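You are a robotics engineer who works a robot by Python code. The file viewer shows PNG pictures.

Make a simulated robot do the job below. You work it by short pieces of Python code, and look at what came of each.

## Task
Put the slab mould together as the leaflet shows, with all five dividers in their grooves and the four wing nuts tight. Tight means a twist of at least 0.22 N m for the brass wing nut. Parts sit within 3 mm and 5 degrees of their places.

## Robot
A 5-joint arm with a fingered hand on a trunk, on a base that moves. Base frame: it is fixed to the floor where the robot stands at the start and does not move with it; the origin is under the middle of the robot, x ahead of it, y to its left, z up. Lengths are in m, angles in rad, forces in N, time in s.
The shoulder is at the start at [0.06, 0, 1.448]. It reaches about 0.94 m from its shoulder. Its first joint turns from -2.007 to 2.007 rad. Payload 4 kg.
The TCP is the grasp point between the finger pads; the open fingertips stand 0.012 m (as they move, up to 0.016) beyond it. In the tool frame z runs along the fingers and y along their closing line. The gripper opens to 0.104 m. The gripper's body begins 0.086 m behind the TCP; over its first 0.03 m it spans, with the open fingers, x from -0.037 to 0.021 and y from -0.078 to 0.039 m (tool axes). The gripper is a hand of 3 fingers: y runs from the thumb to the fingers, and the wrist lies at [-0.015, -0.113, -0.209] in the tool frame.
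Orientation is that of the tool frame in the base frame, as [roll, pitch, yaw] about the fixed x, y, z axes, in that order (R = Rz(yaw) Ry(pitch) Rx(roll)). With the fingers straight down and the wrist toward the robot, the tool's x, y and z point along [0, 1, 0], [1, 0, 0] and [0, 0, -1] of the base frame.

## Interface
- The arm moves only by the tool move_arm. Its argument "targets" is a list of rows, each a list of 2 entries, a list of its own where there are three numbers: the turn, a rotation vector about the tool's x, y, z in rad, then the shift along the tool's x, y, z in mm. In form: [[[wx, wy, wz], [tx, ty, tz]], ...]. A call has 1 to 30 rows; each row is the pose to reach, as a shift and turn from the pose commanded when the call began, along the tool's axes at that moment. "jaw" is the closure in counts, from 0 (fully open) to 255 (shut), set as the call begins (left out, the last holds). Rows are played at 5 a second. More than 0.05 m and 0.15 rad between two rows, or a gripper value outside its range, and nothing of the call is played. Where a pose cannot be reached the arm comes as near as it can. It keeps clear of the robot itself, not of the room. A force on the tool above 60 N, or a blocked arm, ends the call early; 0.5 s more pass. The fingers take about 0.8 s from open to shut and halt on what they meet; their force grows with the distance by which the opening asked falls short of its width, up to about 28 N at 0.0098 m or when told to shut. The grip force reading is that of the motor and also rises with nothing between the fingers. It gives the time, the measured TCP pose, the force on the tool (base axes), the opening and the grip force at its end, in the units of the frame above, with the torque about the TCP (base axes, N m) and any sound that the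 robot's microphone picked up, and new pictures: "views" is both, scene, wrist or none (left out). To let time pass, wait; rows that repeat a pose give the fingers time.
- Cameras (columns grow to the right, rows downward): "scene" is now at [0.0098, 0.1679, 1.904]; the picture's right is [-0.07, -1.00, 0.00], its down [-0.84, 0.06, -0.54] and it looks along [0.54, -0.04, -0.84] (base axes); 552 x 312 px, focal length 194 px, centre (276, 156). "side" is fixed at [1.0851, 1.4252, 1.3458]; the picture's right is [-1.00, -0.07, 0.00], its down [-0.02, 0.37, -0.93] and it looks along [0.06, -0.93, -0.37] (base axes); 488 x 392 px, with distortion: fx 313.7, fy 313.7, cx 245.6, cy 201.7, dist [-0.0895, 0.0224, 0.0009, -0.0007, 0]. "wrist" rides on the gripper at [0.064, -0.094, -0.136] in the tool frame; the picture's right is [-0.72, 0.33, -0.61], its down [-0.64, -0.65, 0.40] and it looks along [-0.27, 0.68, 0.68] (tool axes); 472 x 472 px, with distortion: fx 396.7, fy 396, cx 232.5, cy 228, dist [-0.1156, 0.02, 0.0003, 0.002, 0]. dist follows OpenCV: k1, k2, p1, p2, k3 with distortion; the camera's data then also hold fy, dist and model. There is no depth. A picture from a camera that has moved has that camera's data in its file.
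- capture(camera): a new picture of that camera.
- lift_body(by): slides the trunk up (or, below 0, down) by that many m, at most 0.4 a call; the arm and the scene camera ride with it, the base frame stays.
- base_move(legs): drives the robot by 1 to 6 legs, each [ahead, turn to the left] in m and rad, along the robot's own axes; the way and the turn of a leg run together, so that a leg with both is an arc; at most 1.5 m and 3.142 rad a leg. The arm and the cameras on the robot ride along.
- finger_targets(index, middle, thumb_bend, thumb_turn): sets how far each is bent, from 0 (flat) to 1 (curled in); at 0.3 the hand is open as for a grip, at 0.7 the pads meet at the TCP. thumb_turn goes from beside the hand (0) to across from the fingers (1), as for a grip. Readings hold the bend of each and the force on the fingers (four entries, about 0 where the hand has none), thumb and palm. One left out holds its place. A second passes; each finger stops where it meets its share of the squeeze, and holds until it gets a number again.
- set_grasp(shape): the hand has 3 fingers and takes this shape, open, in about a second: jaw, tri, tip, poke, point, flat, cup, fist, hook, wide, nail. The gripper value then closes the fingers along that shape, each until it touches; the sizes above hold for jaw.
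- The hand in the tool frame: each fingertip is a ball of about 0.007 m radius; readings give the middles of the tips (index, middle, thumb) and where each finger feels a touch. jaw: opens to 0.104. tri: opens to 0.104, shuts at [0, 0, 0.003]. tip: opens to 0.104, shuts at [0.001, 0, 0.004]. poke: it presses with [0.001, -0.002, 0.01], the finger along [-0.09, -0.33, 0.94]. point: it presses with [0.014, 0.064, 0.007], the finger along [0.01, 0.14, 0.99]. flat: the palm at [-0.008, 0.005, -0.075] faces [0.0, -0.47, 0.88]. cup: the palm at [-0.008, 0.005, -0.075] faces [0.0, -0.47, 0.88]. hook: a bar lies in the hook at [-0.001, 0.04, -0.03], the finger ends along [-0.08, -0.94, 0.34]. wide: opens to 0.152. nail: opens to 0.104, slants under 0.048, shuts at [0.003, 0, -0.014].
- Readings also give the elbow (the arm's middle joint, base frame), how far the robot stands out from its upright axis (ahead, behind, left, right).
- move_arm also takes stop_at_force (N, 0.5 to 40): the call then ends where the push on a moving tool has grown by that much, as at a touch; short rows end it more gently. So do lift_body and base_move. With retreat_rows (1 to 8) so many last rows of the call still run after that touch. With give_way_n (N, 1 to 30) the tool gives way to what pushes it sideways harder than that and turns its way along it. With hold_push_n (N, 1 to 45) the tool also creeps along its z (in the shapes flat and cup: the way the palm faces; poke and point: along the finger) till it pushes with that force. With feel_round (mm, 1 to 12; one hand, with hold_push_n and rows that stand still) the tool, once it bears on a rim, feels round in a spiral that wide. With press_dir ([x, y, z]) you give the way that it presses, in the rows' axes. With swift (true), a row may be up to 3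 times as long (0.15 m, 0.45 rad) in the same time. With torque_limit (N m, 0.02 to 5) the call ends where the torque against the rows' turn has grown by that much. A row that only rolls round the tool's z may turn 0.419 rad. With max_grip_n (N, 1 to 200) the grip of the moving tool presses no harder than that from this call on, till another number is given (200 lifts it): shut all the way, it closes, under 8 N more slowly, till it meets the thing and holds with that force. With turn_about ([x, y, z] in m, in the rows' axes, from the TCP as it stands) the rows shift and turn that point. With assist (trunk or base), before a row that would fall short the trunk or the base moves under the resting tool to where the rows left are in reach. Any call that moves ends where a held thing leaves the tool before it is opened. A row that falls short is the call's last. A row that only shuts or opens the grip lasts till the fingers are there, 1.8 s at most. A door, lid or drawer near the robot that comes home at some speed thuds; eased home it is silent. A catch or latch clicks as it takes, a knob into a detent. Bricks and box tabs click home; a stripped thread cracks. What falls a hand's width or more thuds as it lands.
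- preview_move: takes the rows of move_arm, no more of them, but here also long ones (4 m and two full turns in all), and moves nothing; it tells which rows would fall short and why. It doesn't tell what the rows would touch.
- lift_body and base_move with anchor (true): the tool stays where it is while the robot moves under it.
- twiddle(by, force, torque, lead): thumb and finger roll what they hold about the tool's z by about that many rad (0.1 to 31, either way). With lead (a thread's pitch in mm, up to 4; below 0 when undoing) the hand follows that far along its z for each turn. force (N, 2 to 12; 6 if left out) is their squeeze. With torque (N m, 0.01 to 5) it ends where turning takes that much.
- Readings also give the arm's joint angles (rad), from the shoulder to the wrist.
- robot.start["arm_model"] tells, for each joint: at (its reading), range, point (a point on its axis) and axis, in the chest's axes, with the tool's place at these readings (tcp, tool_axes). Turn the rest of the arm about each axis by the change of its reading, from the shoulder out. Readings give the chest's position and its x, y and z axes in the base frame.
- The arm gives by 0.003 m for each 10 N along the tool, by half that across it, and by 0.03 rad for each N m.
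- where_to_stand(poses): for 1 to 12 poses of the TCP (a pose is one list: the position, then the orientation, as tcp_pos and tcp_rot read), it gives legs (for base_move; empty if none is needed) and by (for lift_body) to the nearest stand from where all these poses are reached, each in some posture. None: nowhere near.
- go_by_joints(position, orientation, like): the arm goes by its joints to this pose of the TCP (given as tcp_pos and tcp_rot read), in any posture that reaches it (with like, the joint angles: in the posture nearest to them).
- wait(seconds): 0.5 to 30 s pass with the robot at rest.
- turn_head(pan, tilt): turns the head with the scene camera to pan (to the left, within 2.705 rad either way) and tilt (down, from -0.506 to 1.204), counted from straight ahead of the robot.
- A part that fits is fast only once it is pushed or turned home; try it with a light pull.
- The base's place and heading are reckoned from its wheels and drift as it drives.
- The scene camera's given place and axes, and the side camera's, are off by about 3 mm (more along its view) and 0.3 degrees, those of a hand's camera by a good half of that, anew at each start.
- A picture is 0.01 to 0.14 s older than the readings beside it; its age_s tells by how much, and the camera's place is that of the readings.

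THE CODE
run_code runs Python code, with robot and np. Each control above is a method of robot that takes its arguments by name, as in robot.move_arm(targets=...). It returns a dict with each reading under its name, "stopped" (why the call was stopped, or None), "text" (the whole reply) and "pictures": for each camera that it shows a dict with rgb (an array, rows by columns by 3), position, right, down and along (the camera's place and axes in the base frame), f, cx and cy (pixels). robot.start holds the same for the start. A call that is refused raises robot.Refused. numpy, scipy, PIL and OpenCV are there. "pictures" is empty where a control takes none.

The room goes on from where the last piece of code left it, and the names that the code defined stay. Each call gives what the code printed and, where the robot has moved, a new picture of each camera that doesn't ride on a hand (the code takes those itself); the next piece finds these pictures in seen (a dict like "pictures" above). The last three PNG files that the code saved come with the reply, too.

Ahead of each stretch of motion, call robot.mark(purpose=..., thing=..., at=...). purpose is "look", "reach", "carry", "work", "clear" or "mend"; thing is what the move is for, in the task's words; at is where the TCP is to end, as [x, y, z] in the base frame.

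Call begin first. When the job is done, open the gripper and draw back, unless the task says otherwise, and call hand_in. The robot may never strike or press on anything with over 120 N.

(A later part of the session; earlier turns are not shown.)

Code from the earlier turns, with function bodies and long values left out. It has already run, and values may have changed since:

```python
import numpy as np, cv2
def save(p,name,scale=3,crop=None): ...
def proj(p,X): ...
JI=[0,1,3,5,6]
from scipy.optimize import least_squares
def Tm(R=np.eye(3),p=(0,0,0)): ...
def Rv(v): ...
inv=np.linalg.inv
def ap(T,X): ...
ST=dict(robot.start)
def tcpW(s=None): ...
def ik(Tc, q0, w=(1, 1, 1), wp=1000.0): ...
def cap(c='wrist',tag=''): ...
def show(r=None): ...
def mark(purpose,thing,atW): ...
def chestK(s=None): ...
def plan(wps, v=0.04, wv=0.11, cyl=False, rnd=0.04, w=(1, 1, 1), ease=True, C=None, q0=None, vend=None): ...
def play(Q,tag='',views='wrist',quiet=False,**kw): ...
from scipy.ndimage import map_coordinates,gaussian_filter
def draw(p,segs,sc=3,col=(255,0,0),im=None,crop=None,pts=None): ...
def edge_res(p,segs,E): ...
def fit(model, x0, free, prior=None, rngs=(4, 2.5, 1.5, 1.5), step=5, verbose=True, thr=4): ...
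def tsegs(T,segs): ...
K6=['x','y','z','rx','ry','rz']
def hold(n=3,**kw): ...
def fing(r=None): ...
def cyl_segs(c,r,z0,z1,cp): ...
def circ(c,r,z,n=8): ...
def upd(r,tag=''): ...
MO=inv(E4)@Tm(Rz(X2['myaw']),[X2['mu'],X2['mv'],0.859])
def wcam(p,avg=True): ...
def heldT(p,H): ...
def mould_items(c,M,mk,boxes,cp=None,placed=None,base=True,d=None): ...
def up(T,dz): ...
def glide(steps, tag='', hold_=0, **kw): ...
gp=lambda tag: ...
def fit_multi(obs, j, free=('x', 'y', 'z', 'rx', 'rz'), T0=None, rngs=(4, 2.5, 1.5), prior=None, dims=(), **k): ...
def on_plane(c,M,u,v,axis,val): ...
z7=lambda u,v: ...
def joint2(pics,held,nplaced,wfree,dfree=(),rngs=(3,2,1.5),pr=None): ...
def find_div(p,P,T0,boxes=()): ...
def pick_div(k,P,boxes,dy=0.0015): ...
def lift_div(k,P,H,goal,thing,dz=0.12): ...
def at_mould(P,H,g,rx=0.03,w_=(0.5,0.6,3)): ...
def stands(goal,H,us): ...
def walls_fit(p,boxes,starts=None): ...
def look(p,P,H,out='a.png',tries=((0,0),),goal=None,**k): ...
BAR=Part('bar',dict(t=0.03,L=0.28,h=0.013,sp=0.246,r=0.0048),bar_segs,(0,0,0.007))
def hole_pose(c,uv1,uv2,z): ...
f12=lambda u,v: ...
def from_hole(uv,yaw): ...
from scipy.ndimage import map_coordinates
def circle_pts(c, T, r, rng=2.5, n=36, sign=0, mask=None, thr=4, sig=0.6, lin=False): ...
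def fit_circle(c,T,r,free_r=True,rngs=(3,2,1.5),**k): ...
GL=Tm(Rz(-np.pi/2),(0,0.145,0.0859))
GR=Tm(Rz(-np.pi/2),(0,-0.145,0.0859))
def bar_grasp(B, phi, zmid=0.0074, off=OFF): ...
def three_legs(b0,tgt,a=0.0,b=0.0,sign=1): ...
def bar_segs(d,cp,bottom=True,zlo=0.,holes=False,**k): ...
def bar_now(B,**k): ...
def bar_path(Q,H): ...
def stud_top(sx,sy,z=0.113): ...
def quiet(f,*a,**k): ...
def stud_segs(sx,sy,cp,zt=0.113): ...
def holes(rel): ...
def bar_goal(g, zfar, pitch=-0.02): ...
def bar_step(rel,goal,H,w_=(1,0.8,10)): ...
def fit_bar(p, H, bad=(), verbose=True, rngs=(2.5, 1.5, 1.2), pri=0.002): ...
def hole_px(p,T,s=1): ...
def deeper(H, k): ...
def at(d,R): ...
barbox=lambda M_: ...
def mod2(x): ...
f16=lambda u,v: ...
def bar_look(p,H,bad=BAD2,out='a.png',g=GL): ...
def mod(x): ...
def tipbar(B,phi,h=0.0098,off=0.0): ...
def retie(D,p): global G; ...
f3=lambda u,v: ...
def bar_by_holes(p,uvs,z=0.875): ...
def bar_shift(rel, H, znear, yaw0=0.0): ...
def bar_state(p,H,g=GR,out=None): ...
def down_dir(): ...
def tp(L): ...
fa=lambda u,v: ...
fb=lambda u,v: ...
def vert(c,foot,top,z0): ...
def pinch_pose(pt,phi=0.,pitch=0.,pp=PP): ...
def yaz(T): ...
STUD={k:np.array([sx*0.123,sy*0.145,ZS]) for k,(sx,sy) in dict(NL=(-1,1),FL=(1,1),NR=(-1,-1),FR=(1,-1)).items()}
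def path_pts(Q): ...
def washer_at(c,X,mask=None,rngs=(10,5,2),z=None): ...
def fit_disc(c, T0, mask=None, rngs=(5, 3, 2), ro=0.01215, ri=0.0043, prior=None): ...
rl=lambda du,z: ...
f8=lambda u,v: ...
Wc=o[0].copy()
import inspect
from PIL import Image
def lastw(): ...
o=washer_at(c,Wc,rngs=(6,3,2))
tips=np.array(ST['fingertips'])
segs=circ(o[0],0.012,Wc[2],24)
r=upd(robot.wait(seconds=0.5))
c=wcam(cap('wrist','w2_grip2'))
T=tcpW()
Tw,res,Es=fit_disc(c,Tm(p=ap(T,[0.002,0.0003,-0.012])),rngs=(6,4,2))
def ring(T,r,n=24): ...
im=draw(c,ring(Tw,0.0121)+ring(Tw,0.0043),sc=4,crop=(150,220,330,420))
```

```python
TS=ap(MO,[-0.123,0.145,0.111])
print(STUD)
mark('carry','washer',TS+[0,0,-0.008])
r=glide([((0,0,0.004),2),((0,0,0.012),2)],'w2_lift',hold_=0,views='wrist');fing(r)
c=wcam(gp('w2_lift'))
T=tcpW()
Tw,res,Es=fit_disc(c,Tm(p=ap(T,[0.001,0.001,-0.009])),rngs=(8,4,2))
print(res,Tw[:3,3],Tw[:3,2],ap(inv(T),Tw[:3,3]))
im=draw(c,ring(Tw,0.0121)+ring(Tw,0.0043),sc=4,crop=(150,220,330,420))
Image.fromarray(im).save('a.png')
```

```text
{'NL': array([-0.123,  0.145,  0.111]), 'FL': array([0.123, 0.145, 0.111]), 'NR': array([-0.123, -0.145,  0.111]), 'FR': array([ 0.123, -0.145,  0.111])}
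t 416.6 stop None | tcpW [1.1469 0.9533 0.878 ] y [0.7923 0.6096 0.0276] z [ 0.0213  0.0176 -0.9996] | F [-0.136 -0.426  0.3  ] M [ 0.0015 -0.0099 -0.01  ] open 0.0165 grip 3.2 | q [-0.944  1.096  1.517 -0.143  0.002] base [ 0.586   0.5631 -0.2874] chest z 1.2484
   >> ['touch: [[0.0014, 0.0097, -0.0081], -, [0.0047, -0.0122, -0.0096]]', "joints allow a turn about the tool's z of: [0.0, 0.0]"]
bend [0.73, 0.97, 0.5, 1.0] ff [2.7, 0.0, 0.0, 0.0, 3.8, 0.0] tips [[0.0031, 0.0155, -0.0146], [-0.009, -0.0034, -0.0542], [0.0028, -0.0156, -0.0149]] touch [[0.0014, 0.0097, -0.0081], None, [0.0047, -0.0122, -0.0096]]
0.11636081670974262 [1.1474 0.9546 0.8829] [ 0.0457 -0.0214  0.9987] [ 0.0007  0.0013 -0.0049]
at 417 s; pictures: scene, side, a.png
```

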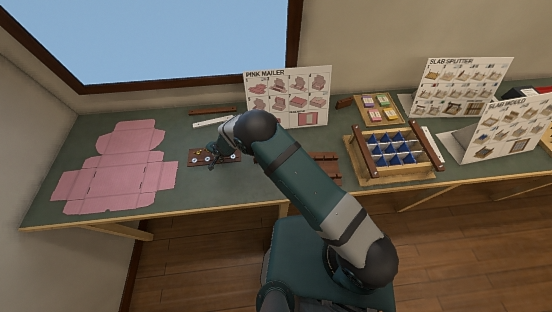

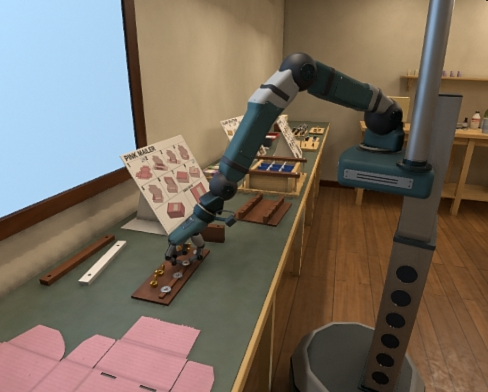

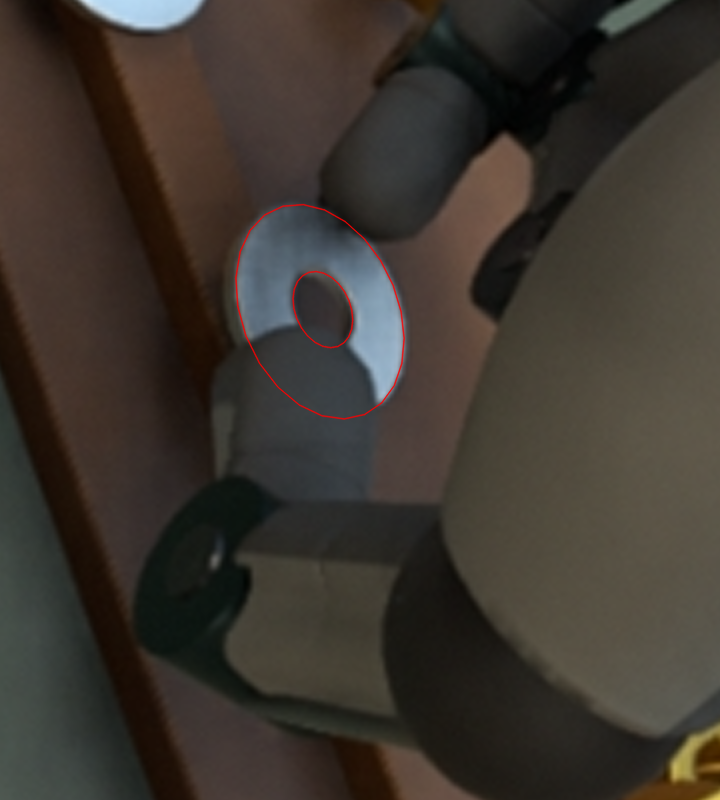

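```python
HW=ap(inv(heldT(gp('w2_lift'),np.eye(4))),Tw[:3,3]);print(HW, inv(heldT(gp('w2_lift'),np.eye(4)))[:3,:3]@Tw[:3,2])
def studW(k): return ap(MO,STUD[k])+[0,0,0.001]
for k in STUD:
    for h in (0.03,-0.008):
        T=pinch_pose(studW(k)+[0,0,h],0,0.045,HW)
        q,e,er=ik(inv(chestK())@T,np.array(ST['joint angles']))
        print(k,h,T[:3,3],yaz(T),q[JI],e)
```

```text
[ 0.0008  0.0004 -0.0058] [-0.0433  0.0509 -0.9978]
NL 0.03 [0.9283 0.2774 0.9951] -0.7912625435602655 [ 0.5044  0.427   2.5536 -0.5298  0.0002] 2.7917730662803377e-10
NL -0.008 [0.9283 0.2774 0.9571] -0.7912625435602655 [ 0.5044  0.5764  2.5238 -0.6494  0.0002] 2.7917646056670124e-10
FL 0.03 [1.1744 0.272  0.9951] -0.49946459281161615 [ 0.2127  0.7264  1.8501 -0.1257  0.0001] 1.4209553282826514e-10
FL -0.008 [1.1744 0.272  0.9571] -0.49946459281161615 [ 0.2127  0.8161  1.8284 -0.1936  0.0001] 1.4209570548951504e-10
NR 0.03 [ 0.9221 -0.0123  0.9951] -1.1302291743992032 [ 0.8435  0.7745  1.7476 -0.0713  0.0001] 1.3306835377772983e-10
NR -0.008 [ 0.9221 -0.0123  0.9571] -1.1302291743992032 [ 0.8435  0.8603  1.7259 -0.1354  0.0001] 1.3306982968356315e-10
FR 0.03 [ 1.1681 -0.0177  0.9951] -0.83918133783247 [0.5524 1.1534 0.9691 0.3284 0.0001] 9.596865728057863e-11
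FR -0.008 [ 1.1681 -0.0177  0.9571] -0.83918133783247 [0.5524 1.228  0.9368 0.2861 0.0001] 9.596909670230052e-11
at 417 s; pictures: none, as the robot has not moved
```

```python
def over(k,h,H=None,pitch=0.045,phi=0.,d=(0,0,0)): return pinch_pose(studW(k)+[0,0,h]+np.array(d),phi,pitch,HW if H is None else H)
T0=tcpW()
wps=[pinch_pose((1.146,0.945,0.96),0,0.03,HW),pinch_pose((1.14,0.70,1.02),0,0.04,HW),pinch_pose((1.15,0.45,1.035),0,0.045,HW),over('FL',0.06),over('FL',0.028)]
Q=plan(wps,v=0.04,rnd=0.06);P=path_pts(Q);print(len(Q));print(P[::2])
mark('carry','washer',over('FL',-0.006)[:3,3])
r=play(Q,'w2_over');fing(r)
c=wcam(gp('w2_over'))
cp=ap(inv(MO),c['position'])
segs=tsegs(up(MO,0.001),stud_segs(1,1,cp,0.111)) if False else [(ap(MO,a)+[0,0,0.001],ap(MO,b)+[0,0,0.001]) for a,b in stud_segs(1,1,cp,0.111)]
Th=heldT(gp('w2_over'),np.eye(4))
Tw,res,Es=fit_disc(c,Th@Tm(Rv([np.pi,0,0]),HW),rngs=(4,2))
print(res,ap(inv(Th),Tw[:3,3]),Tw[:3,2])
im=draw(c,segs+ring(Tw,0.0121)+ring(Tw,0.0043),sc=4,crop=(110,220,330,440))
Image.fromarray(im).save('a.png');save(c,'b.png',2)
```

```text
23
[[1.1469 0.9533 0.878 ]
 [1.1465 0.9472 0.9243]
 [1.1449 0.889  0.9677]
 [1.1429 0.8134 0.9862]
 [1.1411 0.7377 1.0043]
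 [1.1416 0.6608 1.0161]
 [1.1445 0.5832 1.0211]
 [1.1475 0.5055 1.0257]
 [1.1533 0.4279 1.0281]
 [1.1634 0.3508 1.0269]
 [1.1734 0.2794 1.0237]
 [1.1744 0.272  0.9931]]
t 421.5 stop None | tcpW [1.1769 0.2707 0.9958] y [ 0.8796 -0.4737  0.0436] z [ 0.036  -0.0251 -0.999 ] | F [ 0.5928  0.0924 -0.4   ] M [-0.0046  0.0296  0.    ] open 0.0154 grip 3.4 | q [ 0.211  0.728  1.843 -0.119 -0.007] base [ 0.586   0.5631 -0.2874] chest z 1.2484
   >> ['touch: [[0.0018, 0.0101, -0.0084], -, [0.0027, -0.0119, -0.0092]]', "joints allow a turn about the tool's z of: [0.0, 0.0]"]
bend [0.73, 0.98, 0.5, 1.0] ff [3.7, 0.1, 0.1, 0.0, 7.4, 0.1] tips [[0.0031, 0.0155, -0.0146], [-0.0094, -0.003, -0.0552], [0.0028, -0.0156, -0.0149]] touch [[0.0018, 0.0101, -0.0084], None, [0.0027, -0.0119, -0.0092]]
0.1019294163771816 [ 0.0014  0.0003 -0.0054] [-0.002  -0.0176  0.9998]
at 421 s; pictures: scene, side, a.png, b.png
```

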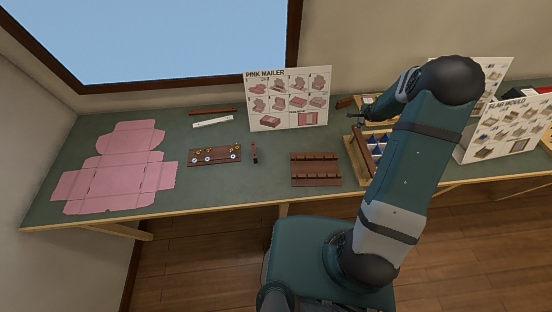

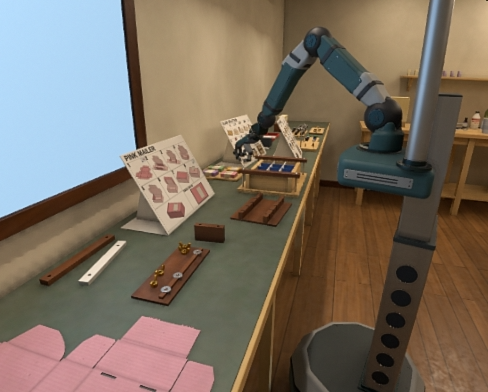

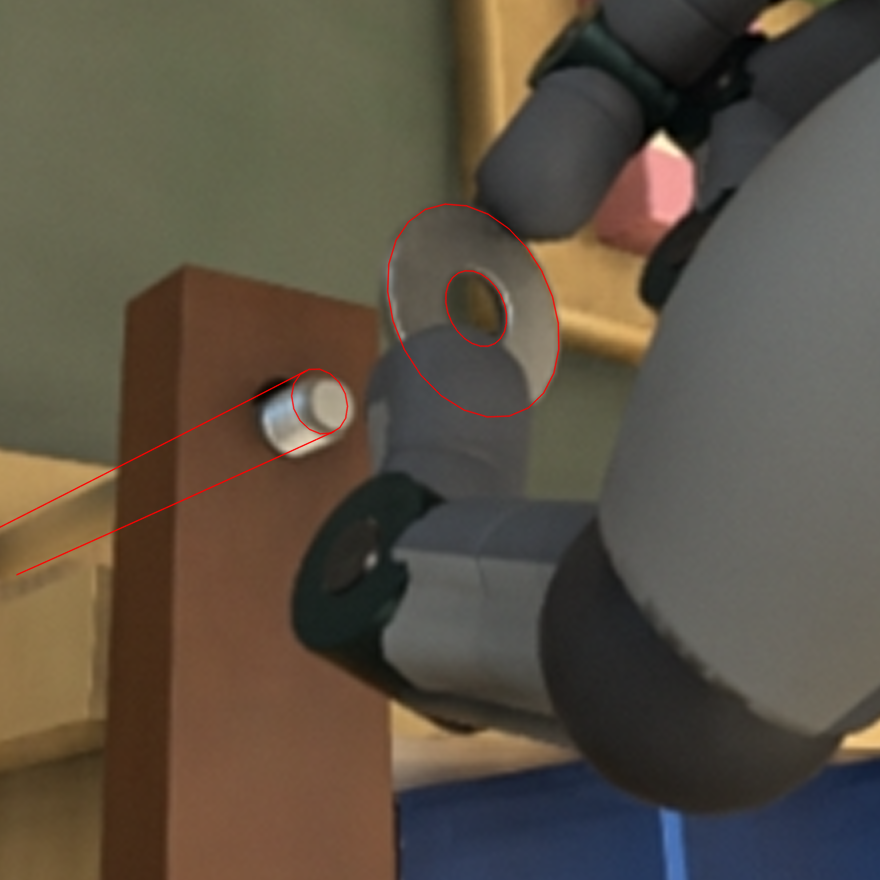

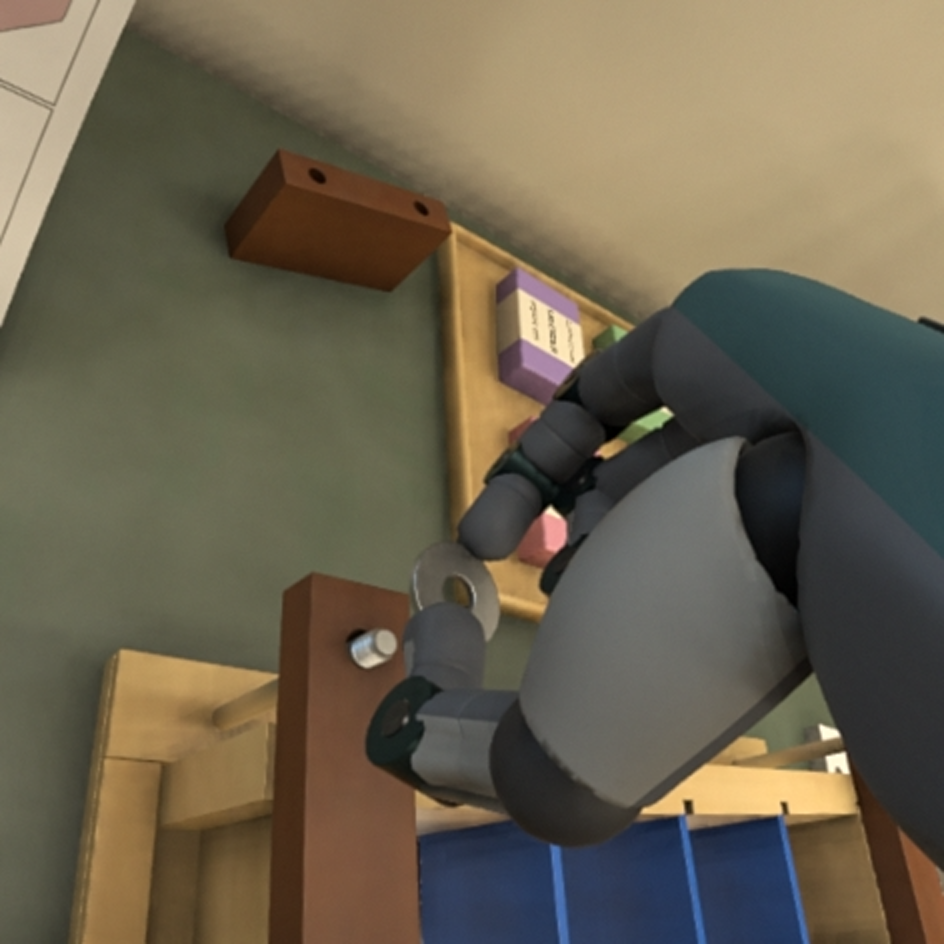

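```python
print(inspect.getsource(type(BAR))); print(vars(BAR)); print(GL,GR); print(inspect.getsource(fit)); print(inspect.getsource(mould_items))
```

```text
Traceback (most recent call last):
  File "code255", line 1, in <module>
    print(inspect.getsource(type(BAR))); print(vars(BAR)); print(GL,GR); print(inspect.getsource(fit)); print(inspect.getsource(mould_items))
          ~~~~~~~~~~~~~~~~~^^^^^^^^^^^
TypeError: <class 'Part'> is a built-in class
at 421 s; pictures: none, as the robot has not moved
```

```python
print([a for a in dir(BAR) if not a.startswith('_')]); print({k:(v if np.size(v)<30 else np.shape(v)) for k,v in vars(BAR).items()}); print(GL,GR)
```

```text
['box', 'd', 'name', 'piv', 'segf', 'segs']
{'name': 'bar', 'd': {'t': 0.03, 'L': 0.281, 'h': 0.0153, 'sp': 0.246, 'r': 0.00475}, 'segf': <function bar_segs at 0x7f0357c32340>, 'piv': array([0.   , 0.   , 0.012])}
[[ 0.      1.      0.      0.    ]
 [-1.      0.     -0.      0.145 ]
 [-0.      0.      1.      0.0859]
 [ 0.      0.      0.      1.    ]] [[ 0.      1.      0.      0.    ]
 [-1.      0.     -0.     -0.145 ]
 [-0.      0.      1.      0.0859]
 [ 0.      0.      0.      1.    ]]
at 421 s; pictures: none, as the robot has not moved
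```

```python
NAILMASK=np.array([(330,120),(300,150),(280,180),(255,215),(235,250),(225,268),(205,272),(198,300),(196,335),(180,365),(180,395),(240,410),(300,430),(330,472),(472,472),(472,140),(380,130)])
def nailmask():
    m=np.zeros((472,472),np.uint8);cv2.fillPoly(m,[NAILMASK.astype(np.int32)],1);return m>0
def stud_fit(p,k,show_=True,mask=None,crop=(110,220,330,440),extra=[]):
    c=wcam(p);mk=nailmask() if mask is None else mask
    B0=MO@(GL if k[1]=='L' else GR)@Tm(p=[0,0,0.001]);S0=studW(k);cpB=ap(inv(B0),c['position'])
    def mod(x):
        piv=Tm(p=S0);D=piv@Tm(Rv([x['rx'],x['ry'],x['rz']]),[x['x'],x['y'],x['z']])@inv(piv)
        return [(c,tsegs(D@B0,BAR.segs(cpB,bottom=True)),(mk,[(Tm(p=S0),[-.005,-.005,-.0095],[.005,.005,.001])]))]
    x,Es=fit(mod,{a:0. for a in K6},['x','y','z','rz'],dict(x=(0,.003),y=(0,.003),z=(0,.002),rz=(0,.02)),rngs=(5,3,2,1.5),step=4,thr=3)
    out={}
    for nm,z in (('z0',S0[2]),('zb',S0[2]+x['z'])):
        X=np.r_[S0[:2],z];best=None
        cp=c['position']
        def mod2(y):
            cc=(S0[0]+y['x'],S0[1]+y['y']);return [(c,cyl_segs(cc,0.004,z-0.0085,z-0.0015,cp)+circ(cc,0.003,z,12),(mk,[]))]
        for d0 in [(a,b) for a in(-.0015,0,.0015) for b in (-.0015,0,.0015)]:
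            y,E2=fit(mod2,dict(x=d0[0],y=d0[1]),['x','y'],None,rngs=(2.5,1.5),step=1.5,thr=3,verbose=False)
            res=edge_res(c,mod2(y)[0][1],E2[0]);sc=(np.abs(res)<0.3).sum()
            if best is None or sc>best[0]: best=(sc,y,len(res),mod2(y)[0][1])
        sc,y,n,S=best;out[nm]=np.array([S0[0]+y['x'],S0[1]+y['y'],z]);print(nm,'score',sc,n,'stud',out[nm],'d',out[nm]-S0)
    if show_:
        im=draw(c,mod(x)[0][1]+S+extra,sc=4,crop=crop);Image.fromarray(im).save('a.png')
    return out
o=stud_fit(gp('w2_over'),'FL')
print('washer',Tw[:3,3])
```

```text
n [115] median |res| 0.13 px x=0.0007(0.0002) y=-0.0009(0.0002) z=0.0004(0.0004) rz=-0.0003(0.0013)
z0 score 6 6 stud [1.1744 0.2715 0.971 ] d [-0.0006 -0.0011  0.    ]
zb score 6 6 stud [1.1743 0.2716 0.9714] d [-0.0006 -0.001   0.0004]
washer [1.1771 0.272  1.0008]
at 421 s; pictures: a.png
```

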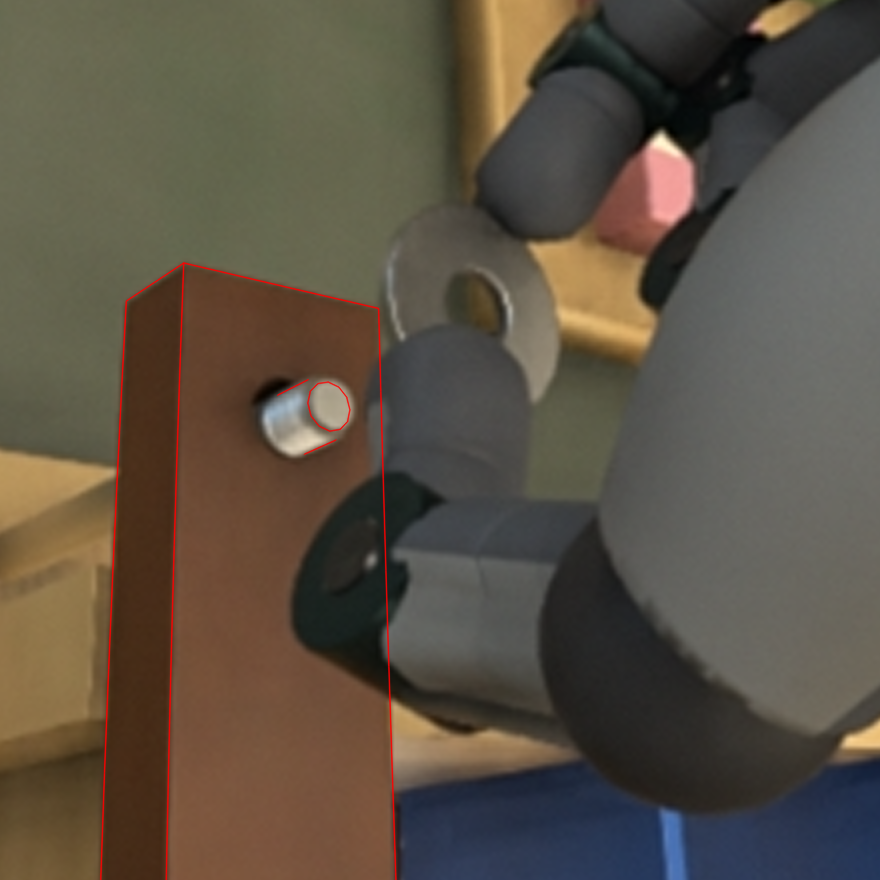

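```python
def stud_top(c,X,mask=None,verbose=True):
    # outline of the stud (chamfer ring r=4 one mm under the top, both flanks) and the top disc r=3
    X=np.array(X,float);cp=c['position'];im=gaussian_filter(c['rgb'].astype(np.float32),(0.5,0.5,0))
    def pts(X):
        d=X[:2]-cp[:2];a0=np.arctan2(d[1],d[0]);P=[];N=[]
        for a in a0+np.linspace(-np.pi/2,np.pi/2,15):
            u=np.array([np.cos(a),np.sin(a),0]);P.append(X+0.004*u-[0,0,0.001]);N.append(u)
        for s in(-1,1):
            u=np.array([np.cos(a0+s*np.pi/2),np.sin(a0+s*np.pi/2),0])
            for z in np.linspace(0.002,0.007,6): P.append(X+0.004*u-[0,0,z]);N.append(u)
        P=np.array(P);N=np.array(N);uv=proj(c,P);tg=[]
        for i in range(len(P)):
            t=np.cross([0,0,1],N[i]) if i<15 else np.array([0,0,1.]);tg.append(proj(c,P[i]+1e-4*t)[0]-uv[i])
        tg=np.array(tg);n=np.stack([tg[:,1],-tg[:,0]],1);n/=np.linalg.norm(n,axis=1)[:,None];n*=np.sign(((proj(c,P+1e-4*N)-uv)*n).sum(1))[:,None]
        return uv,n
    for rng in (3.5,2,1.25):
        uv,n=pts(X);s=np.arange(-rng,rng+.01,.25);E=[];I=[]
        for i in range(len(uv)):
            if mask is not None and mask[int(round(uv[i,1])),int(round(uv[i,0]))]: continue
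            Y=uv[i]+s[:,None]*n[i];v=map_coordinates(im[...,2],[Y[:,1],Y[:,0]],order=3,prefilter=False);g=-np.gradient(v,.25);j=np.argmax(g[1:-1])+1
            if g[j]<4: continue
            dd=(g[j-1]-g[j+1])/(2*(g[j-1]-2*g[j]+g[j+1])+1e-9);E.append(uv[i]+(s[j]+.25*np.clip(dd,-1,1))*n[i]);I.append(i)
        E=np.array(E)
        def f(x):
            u,nn=pts(X+[x[0],x[1],0]);return np.r_[((E-u[I])*nn[I]).sum(1)-x[2],x[2]*2]
        o=least_squares(f,[0,0,0],x_scale=[1e-3,1e-3,1],loss='cauchy',f_scale=0.3);X=X+[o.x[0],o.x[1],0]
    if verbose: print('stud',X,'n',len(E),'res %.2f'%np.median(np.abs(o.fun)),'grow %.2f'%o.x[2])
    return X,E,pts(X)[0]
c=wcam(gp('w2_over'))
X,E,uv=stud_top(c,o['zb'])
oo=fit_circle(c,Tm(p=o['zb']),0.003,free_r=False,rngs=(1.5,1),sign=-1,n=24,thr=3);print(oo[:3])
im=draw(c,circ(X,0.003,X[2],24),sc=16,crop=(165,305,210,345),pts=E);Image.fromarray(im).save('a.png')
```

```text
stud [1.1745 0.2714 0.9714] n 27 res 0.20 grow -0.01
(array([1.1747, 0.271 , 0.9714]), 0.003, np.float64(4.9819067265686285e-05))
at 421 s; pictures: a.png
```

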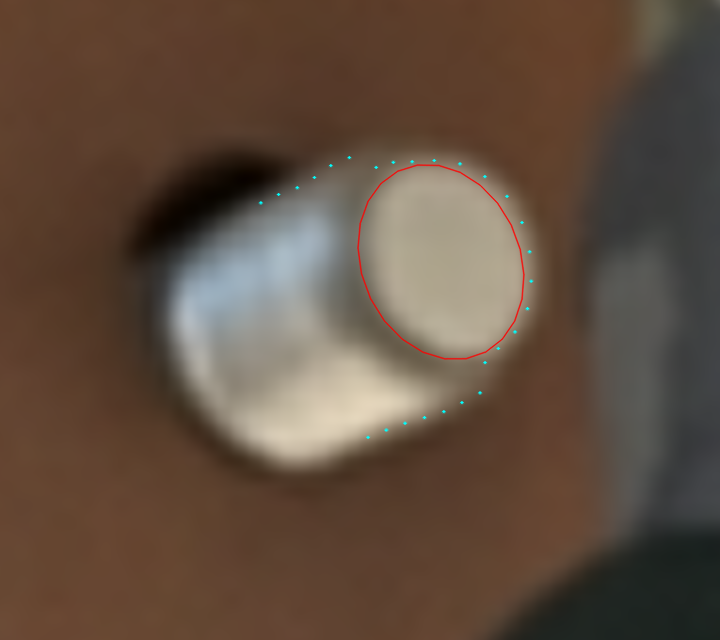

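```python
SM={'FL':np.array([1.1746,0.2712,0.9714])}
HW=np.array([0.0011,0.0003,-0.0056])
def heldW(): return ap(heldT(lastw(),np.eye(4)),HW)
def wshift(steps,tag='',hold_=0,**kw): return glide([(MO[:3,:3].T@np.array(d,float),n) for d,n in steps],tag,hold_,**kw)
d=SM['FL']+[0,0,0.0048]-heldW();print(d)
r=wshift([(d*[1,1,0.55],2),(d*[1,1,0.88],1),(d,1)],'w2_low',hold_=1);fing(r)
c=wcam(gp('w2_low'));Th=heldT(gp('w2_low'),np.eye(4))
print('washer',heldW(),'err',heldW()-SM['FL'])
im=draw(c,ring(Tm(p=heldW()),0.0121)+ring(Tm(p=heldW()),0.0043),sc=8,col=(0,255,0))
im=draw(c,circ(SM['FL'],0.003,SM['FL'][2],24),sc=8,im=im,crop=(175,255,275,345));Image.fromarray(im).save('a.png');save(c,'b.png',8,crop=(175,255,275,345))
```

```text
[-0.0024 -0.0005 -0.0248]
t 422.6 stop None | tcpW [1.1726 0.2706 0.968 ] y [ 0.8796 -0.4737  0.0436] z [ 0.036  -0.0251 -0.999 ] | F [-0.3734  0.4478 -0.6   ] M [-0.038 -0.016  0.01 ] open 0.0152 grip 3.1 | q [ 0.213  0.784  1.84  -0.171 -0.009] base [ 0.586   0.5631 -0.2874] chest z 1.2484
   >> ['touch: [[0.0015, 0.0097, -0.0077], -, [0.0038, -0.0122, -0.0094]]', "joints allow a turn about the tool's z of: [0.0, 0.0]"]
bend [0.73, 0.97, 0.5, 1.0] ff [3.1, 0.0, 0.0, 0.1, 6.9, 0.1] tips [[0.0029, 0.0152, -0.0125], [-0.0088, -0.004, -0.0532], [0.0028, -0.0156, -0.0149]] touch [[0.0015, 0.0097, -0.0077], None, [0.0038, -0.0122, -0.0094]]
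washer [1.1729 0.2719 0.974 ] err [-0.0017  0.0007  0.0026]
at 423 s; pictures: scene, side, a.png, b.png
```

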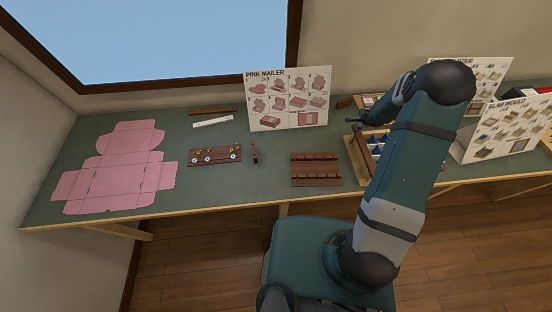

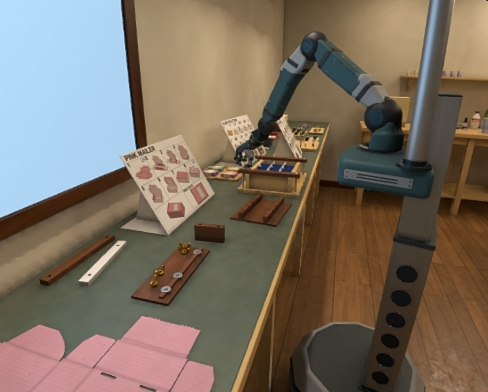

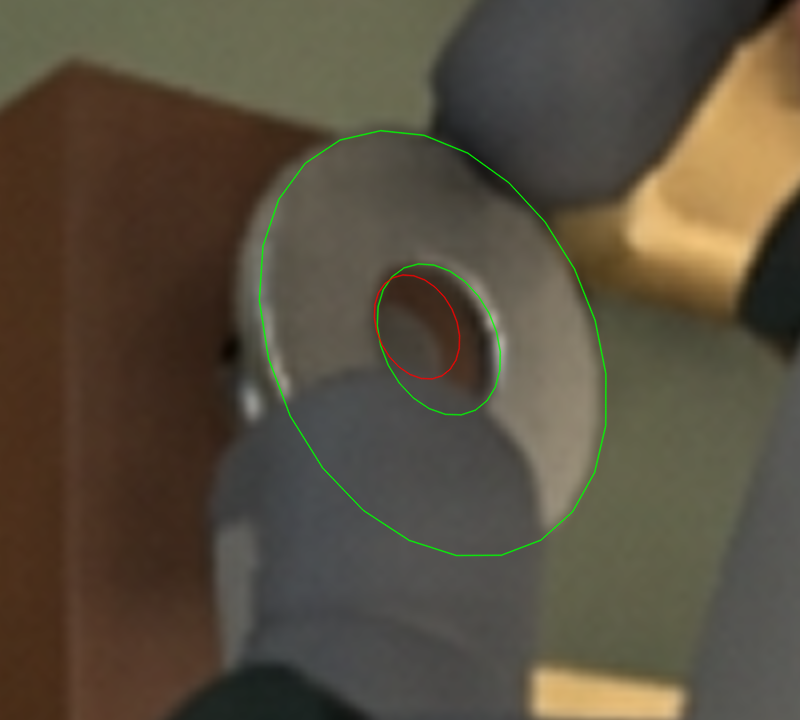

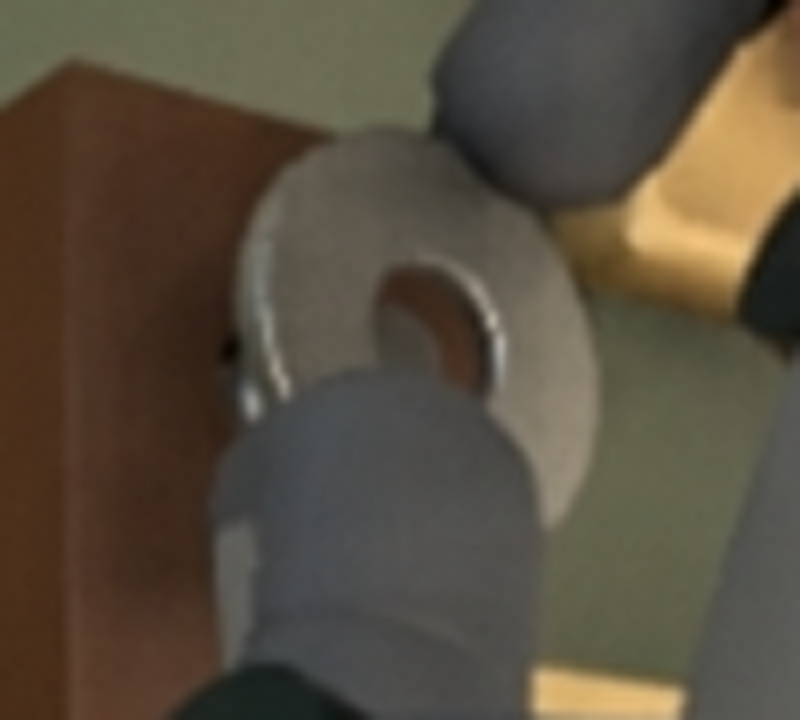

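```python
c=wcam(cap('wrist','w2_low2'));show();fing()
print('washer',heldW(),'err',heldW()-SM['FL'])
B0=MO@GL@Tm(p=[0,0,0.001]);Bm=Tm(p=[0.0007,-0.0009,0.0004])@B0
im=draw(c,ring(Tm(p=heldW()),0.0121)+ring(Tm(p=heldW()),0.0043),sc=8,col=(0,255,0))
im=draw(c,circ(SM['FL'],0.003,SM['FL'][2],24)+tsegs(Bm,BAR.segs(ap(inv(Bm),c['position']))),sc=8,im=im,crop=(160,250,275,345));Image.fromarray(im).save('a.png')
```

```text
t 422.6 stop None | tcpW [1.1726 0.2706 0.968 ] y [ 0.8796 -0.4737  0.0436] z [ 0.036  -0.0251 -0.999 ] | F [-0.3734  0.4478 -0.6   ] M [-0.038 -0.016  0.01 ] open 0.0152 grip 3.1 | q [ 0.213  0.784  1.84  -0.171 -0.009] base [ 0.586   0.5631 -0.2874] chest z 1.2484
bend [0.73, 0.97, 0.5, 1.0] ff [3.1, 0.0, 0.0, 0.1, 6.9, 0.1] tips [[0.0029, 0.0152, -0.0125], [-0.0088, -0.004, -0.0532], [0.0028, -0.0156, -0.0149]] touch [[0.0015, 0.0097, -0.0077], None, [0.0038, -0.0122, -0.0094]]
washer [1.1729 0.2719 0.974 ] err [-0.0017  0.0007  0.0026]
at 423 s; pictures: a.png
```

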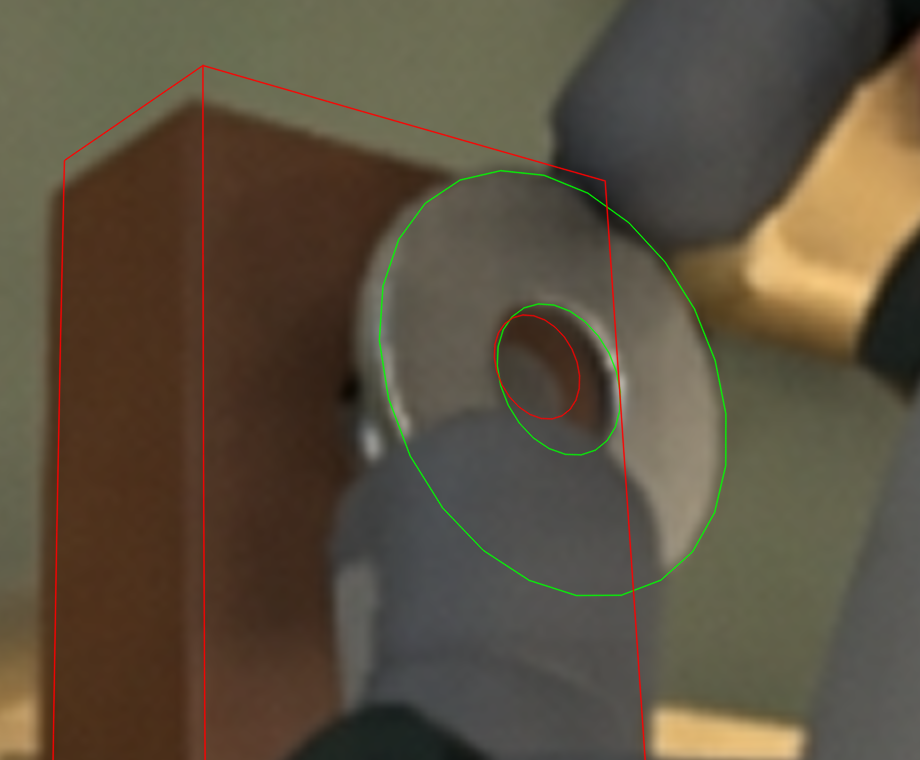

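```python
def bar_fit(p,k,B0=None,mask=None,rngs=(6,3,2,1.5),zs=0.002,verbose=True):
    c=wcam(p);mk=nailmask() if mask is None else mask
    B0=MO@(GL if k[1]=='L' else GR)@Tm(p=[0,0,0.001]) if B0 is None else B0;S0=studW(k);cpB=ap(inv(B0),c['position'])
    def pose(x):
        piv=Tm(p=S0);return piv@Tm(Rv([x['rx'],x['ry'],x['rz']]),[x['x'],x['y'],x['z']])@inv(piv)@B0
    def mod(x): return [(c,tsegs(pose(x),BAR.segs(cpB,bottom=True)),(mk,[(Tm(p=S0),[-.005,-.005,-.0095],[.005,.005,.001])]))]
    x,Es=fit(mod,{a:0. for a in K6},['x','y','z','rz'],dict(x=(0,.003),y=(0,.003),z=(0,zs),rz=(0,.02)),rngs=rngs,step=3,thr=3,verbose=verbose)
    return pose(x),mod(x)[0][1],Es[0]
B1,S1,E1=bar_fit(gp('w2_over'),'FL')
SREL={'FL':ap(inv(B1),np.array([1.1746,0.2712,0.9714]))};print(SREL)
B2,S2,E2=bar_fit(gp('w2_low2'),'FL')
Sx=ap(B2,SREL['FL']);print('stud',Sx,'err',heldW()-Sx)
c=wcam(gp('w2_low2'));Th=heldT(gp('w2_low2'),np.eye(4))
Tw,res,Es=fit_disc(c,Th@Tm(Rv([np.pi,0,0]),HW),rngs=(2,1.5));print(Tw[:3,3]-Sx,Tw[:3,2],res)
im=draw(c,ring(Tm(p=heldW()),0.0121)+ring(Tm(p=heldW()),0.0043),sc=8,col=(0,255,0))
im=draw(c,circ(Sx,0.003,Sx[2],24)+S2,sc=8,im=im,crop=(160,250,275,345));Image.fromarray(im).save('a.png')
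```

```text
n [154] median |res| 0.13 px x=0.0007(0.0002) y=-0.0009(0.0002) z=0.0005(0.0004) rz=-0.0003(0.0011)
{'FL': array([0.0005, 0.122 , 0.025 ])}
n [149] median |res| 0.17 px x=-0.0005(0.0002) y=-0.0011(0.0002) z=-0.0017(0.0003) rz=0.0016(0.0011)
stud [1.1734 0.271  0.9693] err [-0.0005  0.0008  0.0047]
[-0.0001  0.0004  0.0037] [ 0.0033 -0.0169  0.9998] 0.1266604527282011
at 423 s; pictures: a.png
```

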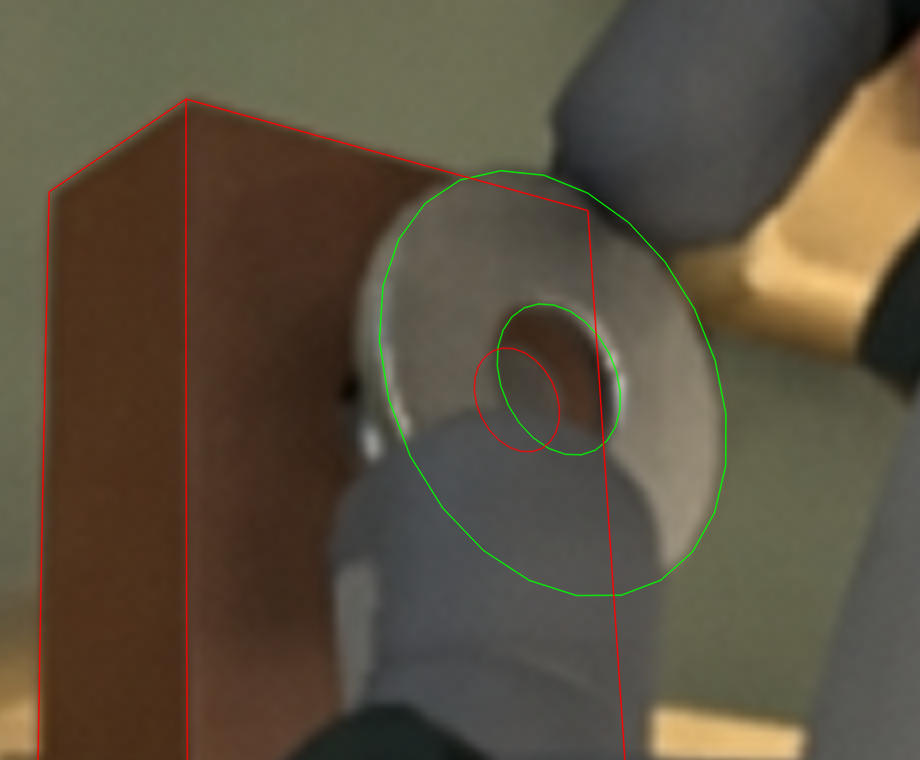

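```python
r=wshift([((0.0003,-0.0006,-0.002),1),((0.0003,-0.0006,-0.0095),4)],'w2_on',hold_=1,stop_at_force=3);fing(r)
def look_w(k,tag,B0=None):
    p=cap('wrist',tag);c=wcam(p);Th=heldT(p,np.eye(4))
    B,S2,E2=bar_fit(p,k,B0);Sx=ap(B,SREL[k])
    Tw,res,Es=fit_disc(c,Th@Tm(Rv([np.pi,0,0]),HW),rngs=(2,1.5))
    print('stud',Sx,'held-stud',heldW()-Sx,'fit-stud',Tw[:3,3]-Sx,Tw[:3,2],res)
    im=draw(c,ring(Tm(p=heldW()),0.0121)+ring(Tm(p=heldW()),0.0043),sc=8,col=(0,255,0))
    im=draw(c,circ(Sx,0.003,Sx[2],24)+S2,sc=8,im=im,crop=(160,235,285,345));Image.fromarray(im).save('a.png');save(c,'b.png',8,crop=(160,235,285,345))
    return B,Sx,Tw
B3,Sx,Tw=look_w('FL','w2_on2',B2)
```

```text
t 424.1 stop stopped in row 5: the force on the tool changed by as much as was asked; the commanded pose now lies on the row's line, as far along as the tool got | tcpW [1.1725 0.2692 0.9659] y [ 0.8801 -0.4727  0.0436] z [ 0.0351 -0.0268 -0.999 ] | F [ 1.5437 -0.1642  0.6   ] M [0.0266 0.0244 0.    ] open 0.0152 grip 3.4 | q [ 0.215  0.794  1.834 -0.176 -0.01 ] base [ 0.586   0.5631 -0.2874] chest z 1.2483
   >> ['touch: [[0.002, 0.0101, -0.0076], -, [0.004, -0.0118, -0.0088]]', "joints allow a turn about the tool's z of: [0.0, 0.0]", "stopped in row 5: the force on the tool changed by as much as was asked; the commanded pose now lies on the row's line, as far along as the tool got"]
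bend [0.73, 0.97, 0.5, 1.0] ff [3.7, 0.1, 0.0, 0.1, 7.9, 0.0] tips [[0.0029, 0.0152, -0.0125], [-0.0088, -0.004, -0.0532], [0.0028, -0.0156, -0.0149]] touch [[0.002, 0.0101, -0.0076], None, [0.004, -0.0118, -0.0088]]
n [141] median |res| 0.12 px x=0.0005(0.0002) y=0.0001(0.0002) z=0.0028(0.0003) rz=0.0004(0.0011)
stud [1.1739 0.2711 0.972 ] held-stud [-0.0002 -0.0006 -0.0003] fit-stud [ 0.0004 -0.001  -0.0011] [ 0.0123 -0.0054  0.9999] 0.10928446174572007
at 424 s; pictures: scene, side, a.png, b.png
```

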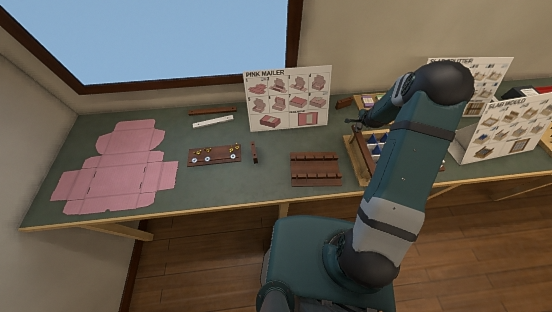

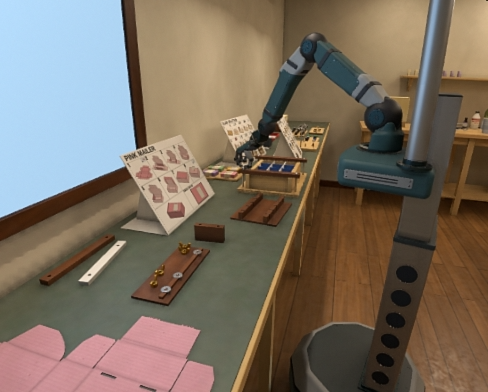

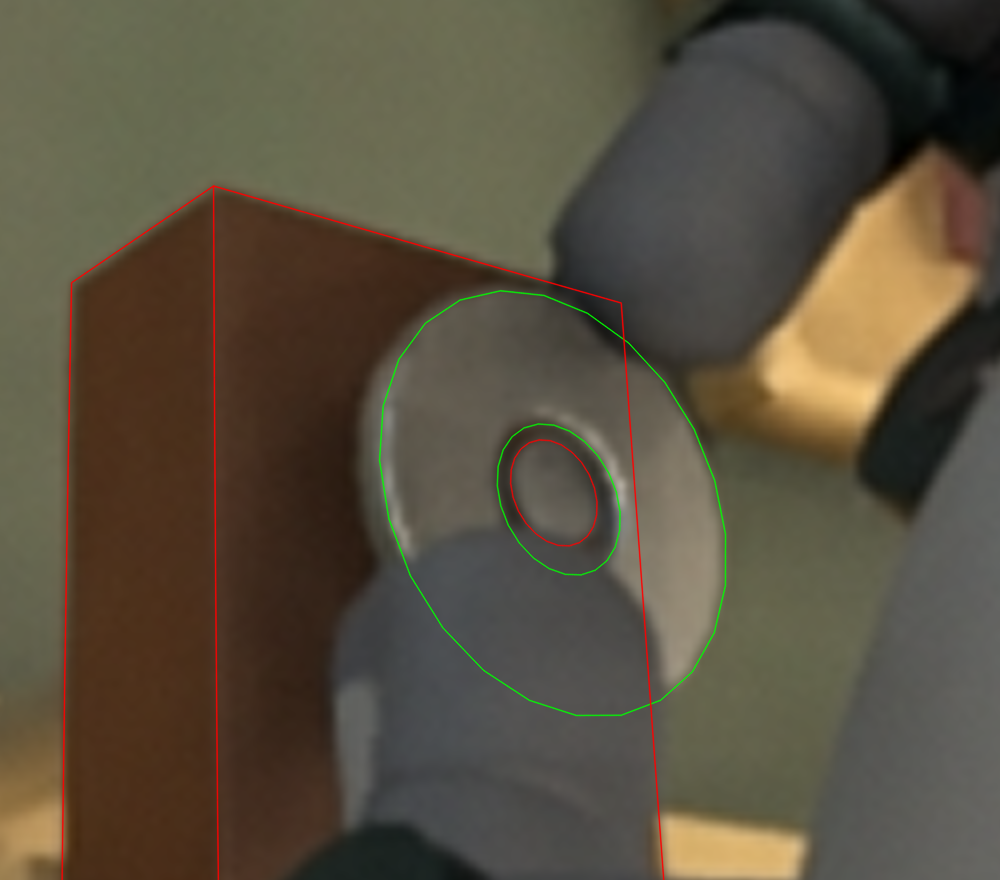

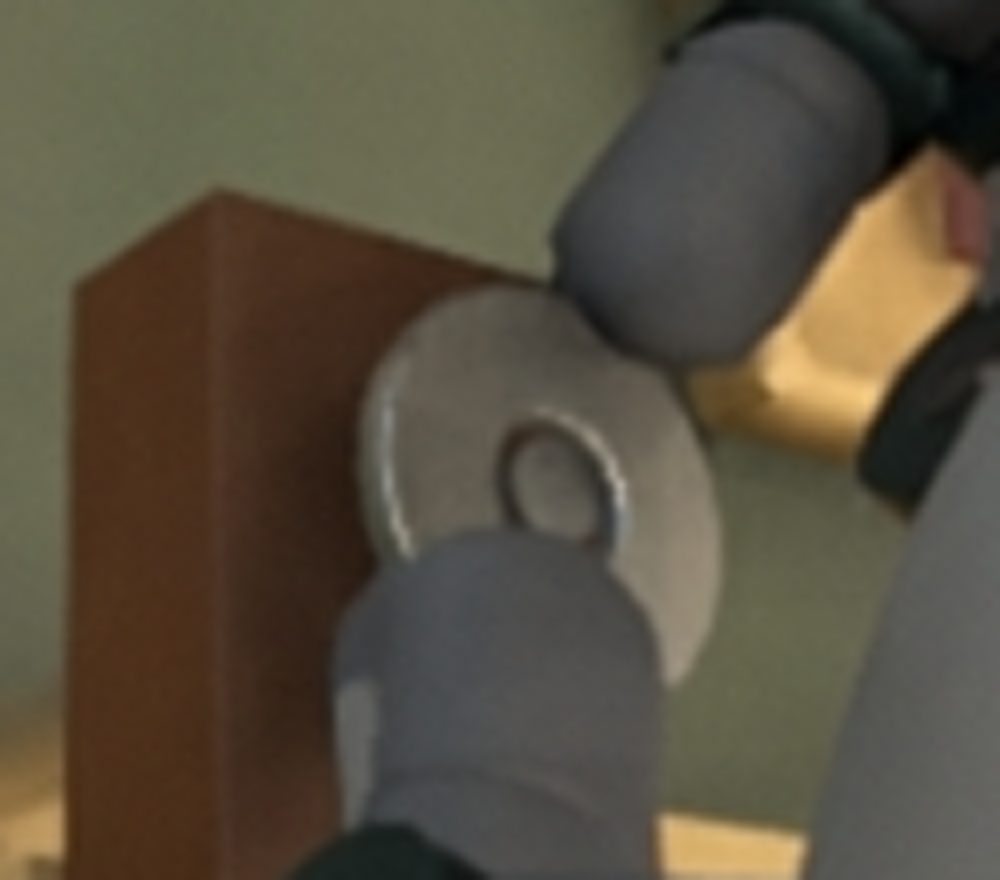

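```python
r=wshift([((0.0005,0.0002,-0.001),1),((0.0005,0.0002,-0.0062),3)],'w2_on3',hold_=2,stop_at_force=4);fing(r)
B3,Sx,Tw=look_w('FL','w2_on4',B2)
```

```text
t 425.3 stop stopped in row 3: the force on the tool changed by as much as was asked; the commanded pose now lies on the row's line, as far along as the tool got | tcpW [1.1756 0.2701 0.9639] y [ 0.8801 -0.4727  0.0436] z [ 0.0355 -0.0259 -0.999 ] | F [-0.2566 -0.9509  1.2   ] M [ 0.0015 -0.0099 -0.02  ] open 0.0153 grip 3.5 | q [ 0.213  0.798  1.829 -0.175 -0.009] base [ 0.586   0.5631 -0.2874] chest z 1.2483
   >> ['touch: [[0.0012, 0.0098, -0.0081], -, [0.0041, -0.0112, -0.0084]]', "joints allow a turn about the tool's z of: [0.0, 0.0]", "stopped in row 3: the force on the tool changed by as much as was asked; the commanded pose now lies on the row's line, as far along as the tool got"]
bend [0.73, 0.97, 0.5, 1.0] ff [4.6, 0.0, 0.1, 0.0, 7.3, 0.0] tips [[0.0029, 0.0152, -0.0125], [-0.0088, -0.004, -0.0532], [0.0028, -0.0156, -0.0149]] touch [[0.0012, 0.0098, -0.0081], None, [0.0041, -0.0112, -0.0084]]
n [131] median |res| 0.12 px x=0.0015(0.0002) y=0.0002(0.0002) z=0.0015(0.0003) rz=0.0010(0.0012)
stud [1.1749 0.2712 0.9708] held-stud [ 0.0013 -0.0007 -0.0008] fit-stud [ 0.0019 -0.0018 -0.0019] [ 0.0087 -0.004   1.    ] 0.16186170883807083
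at 425 s; pictures: scene, side, a.png, b.png
```

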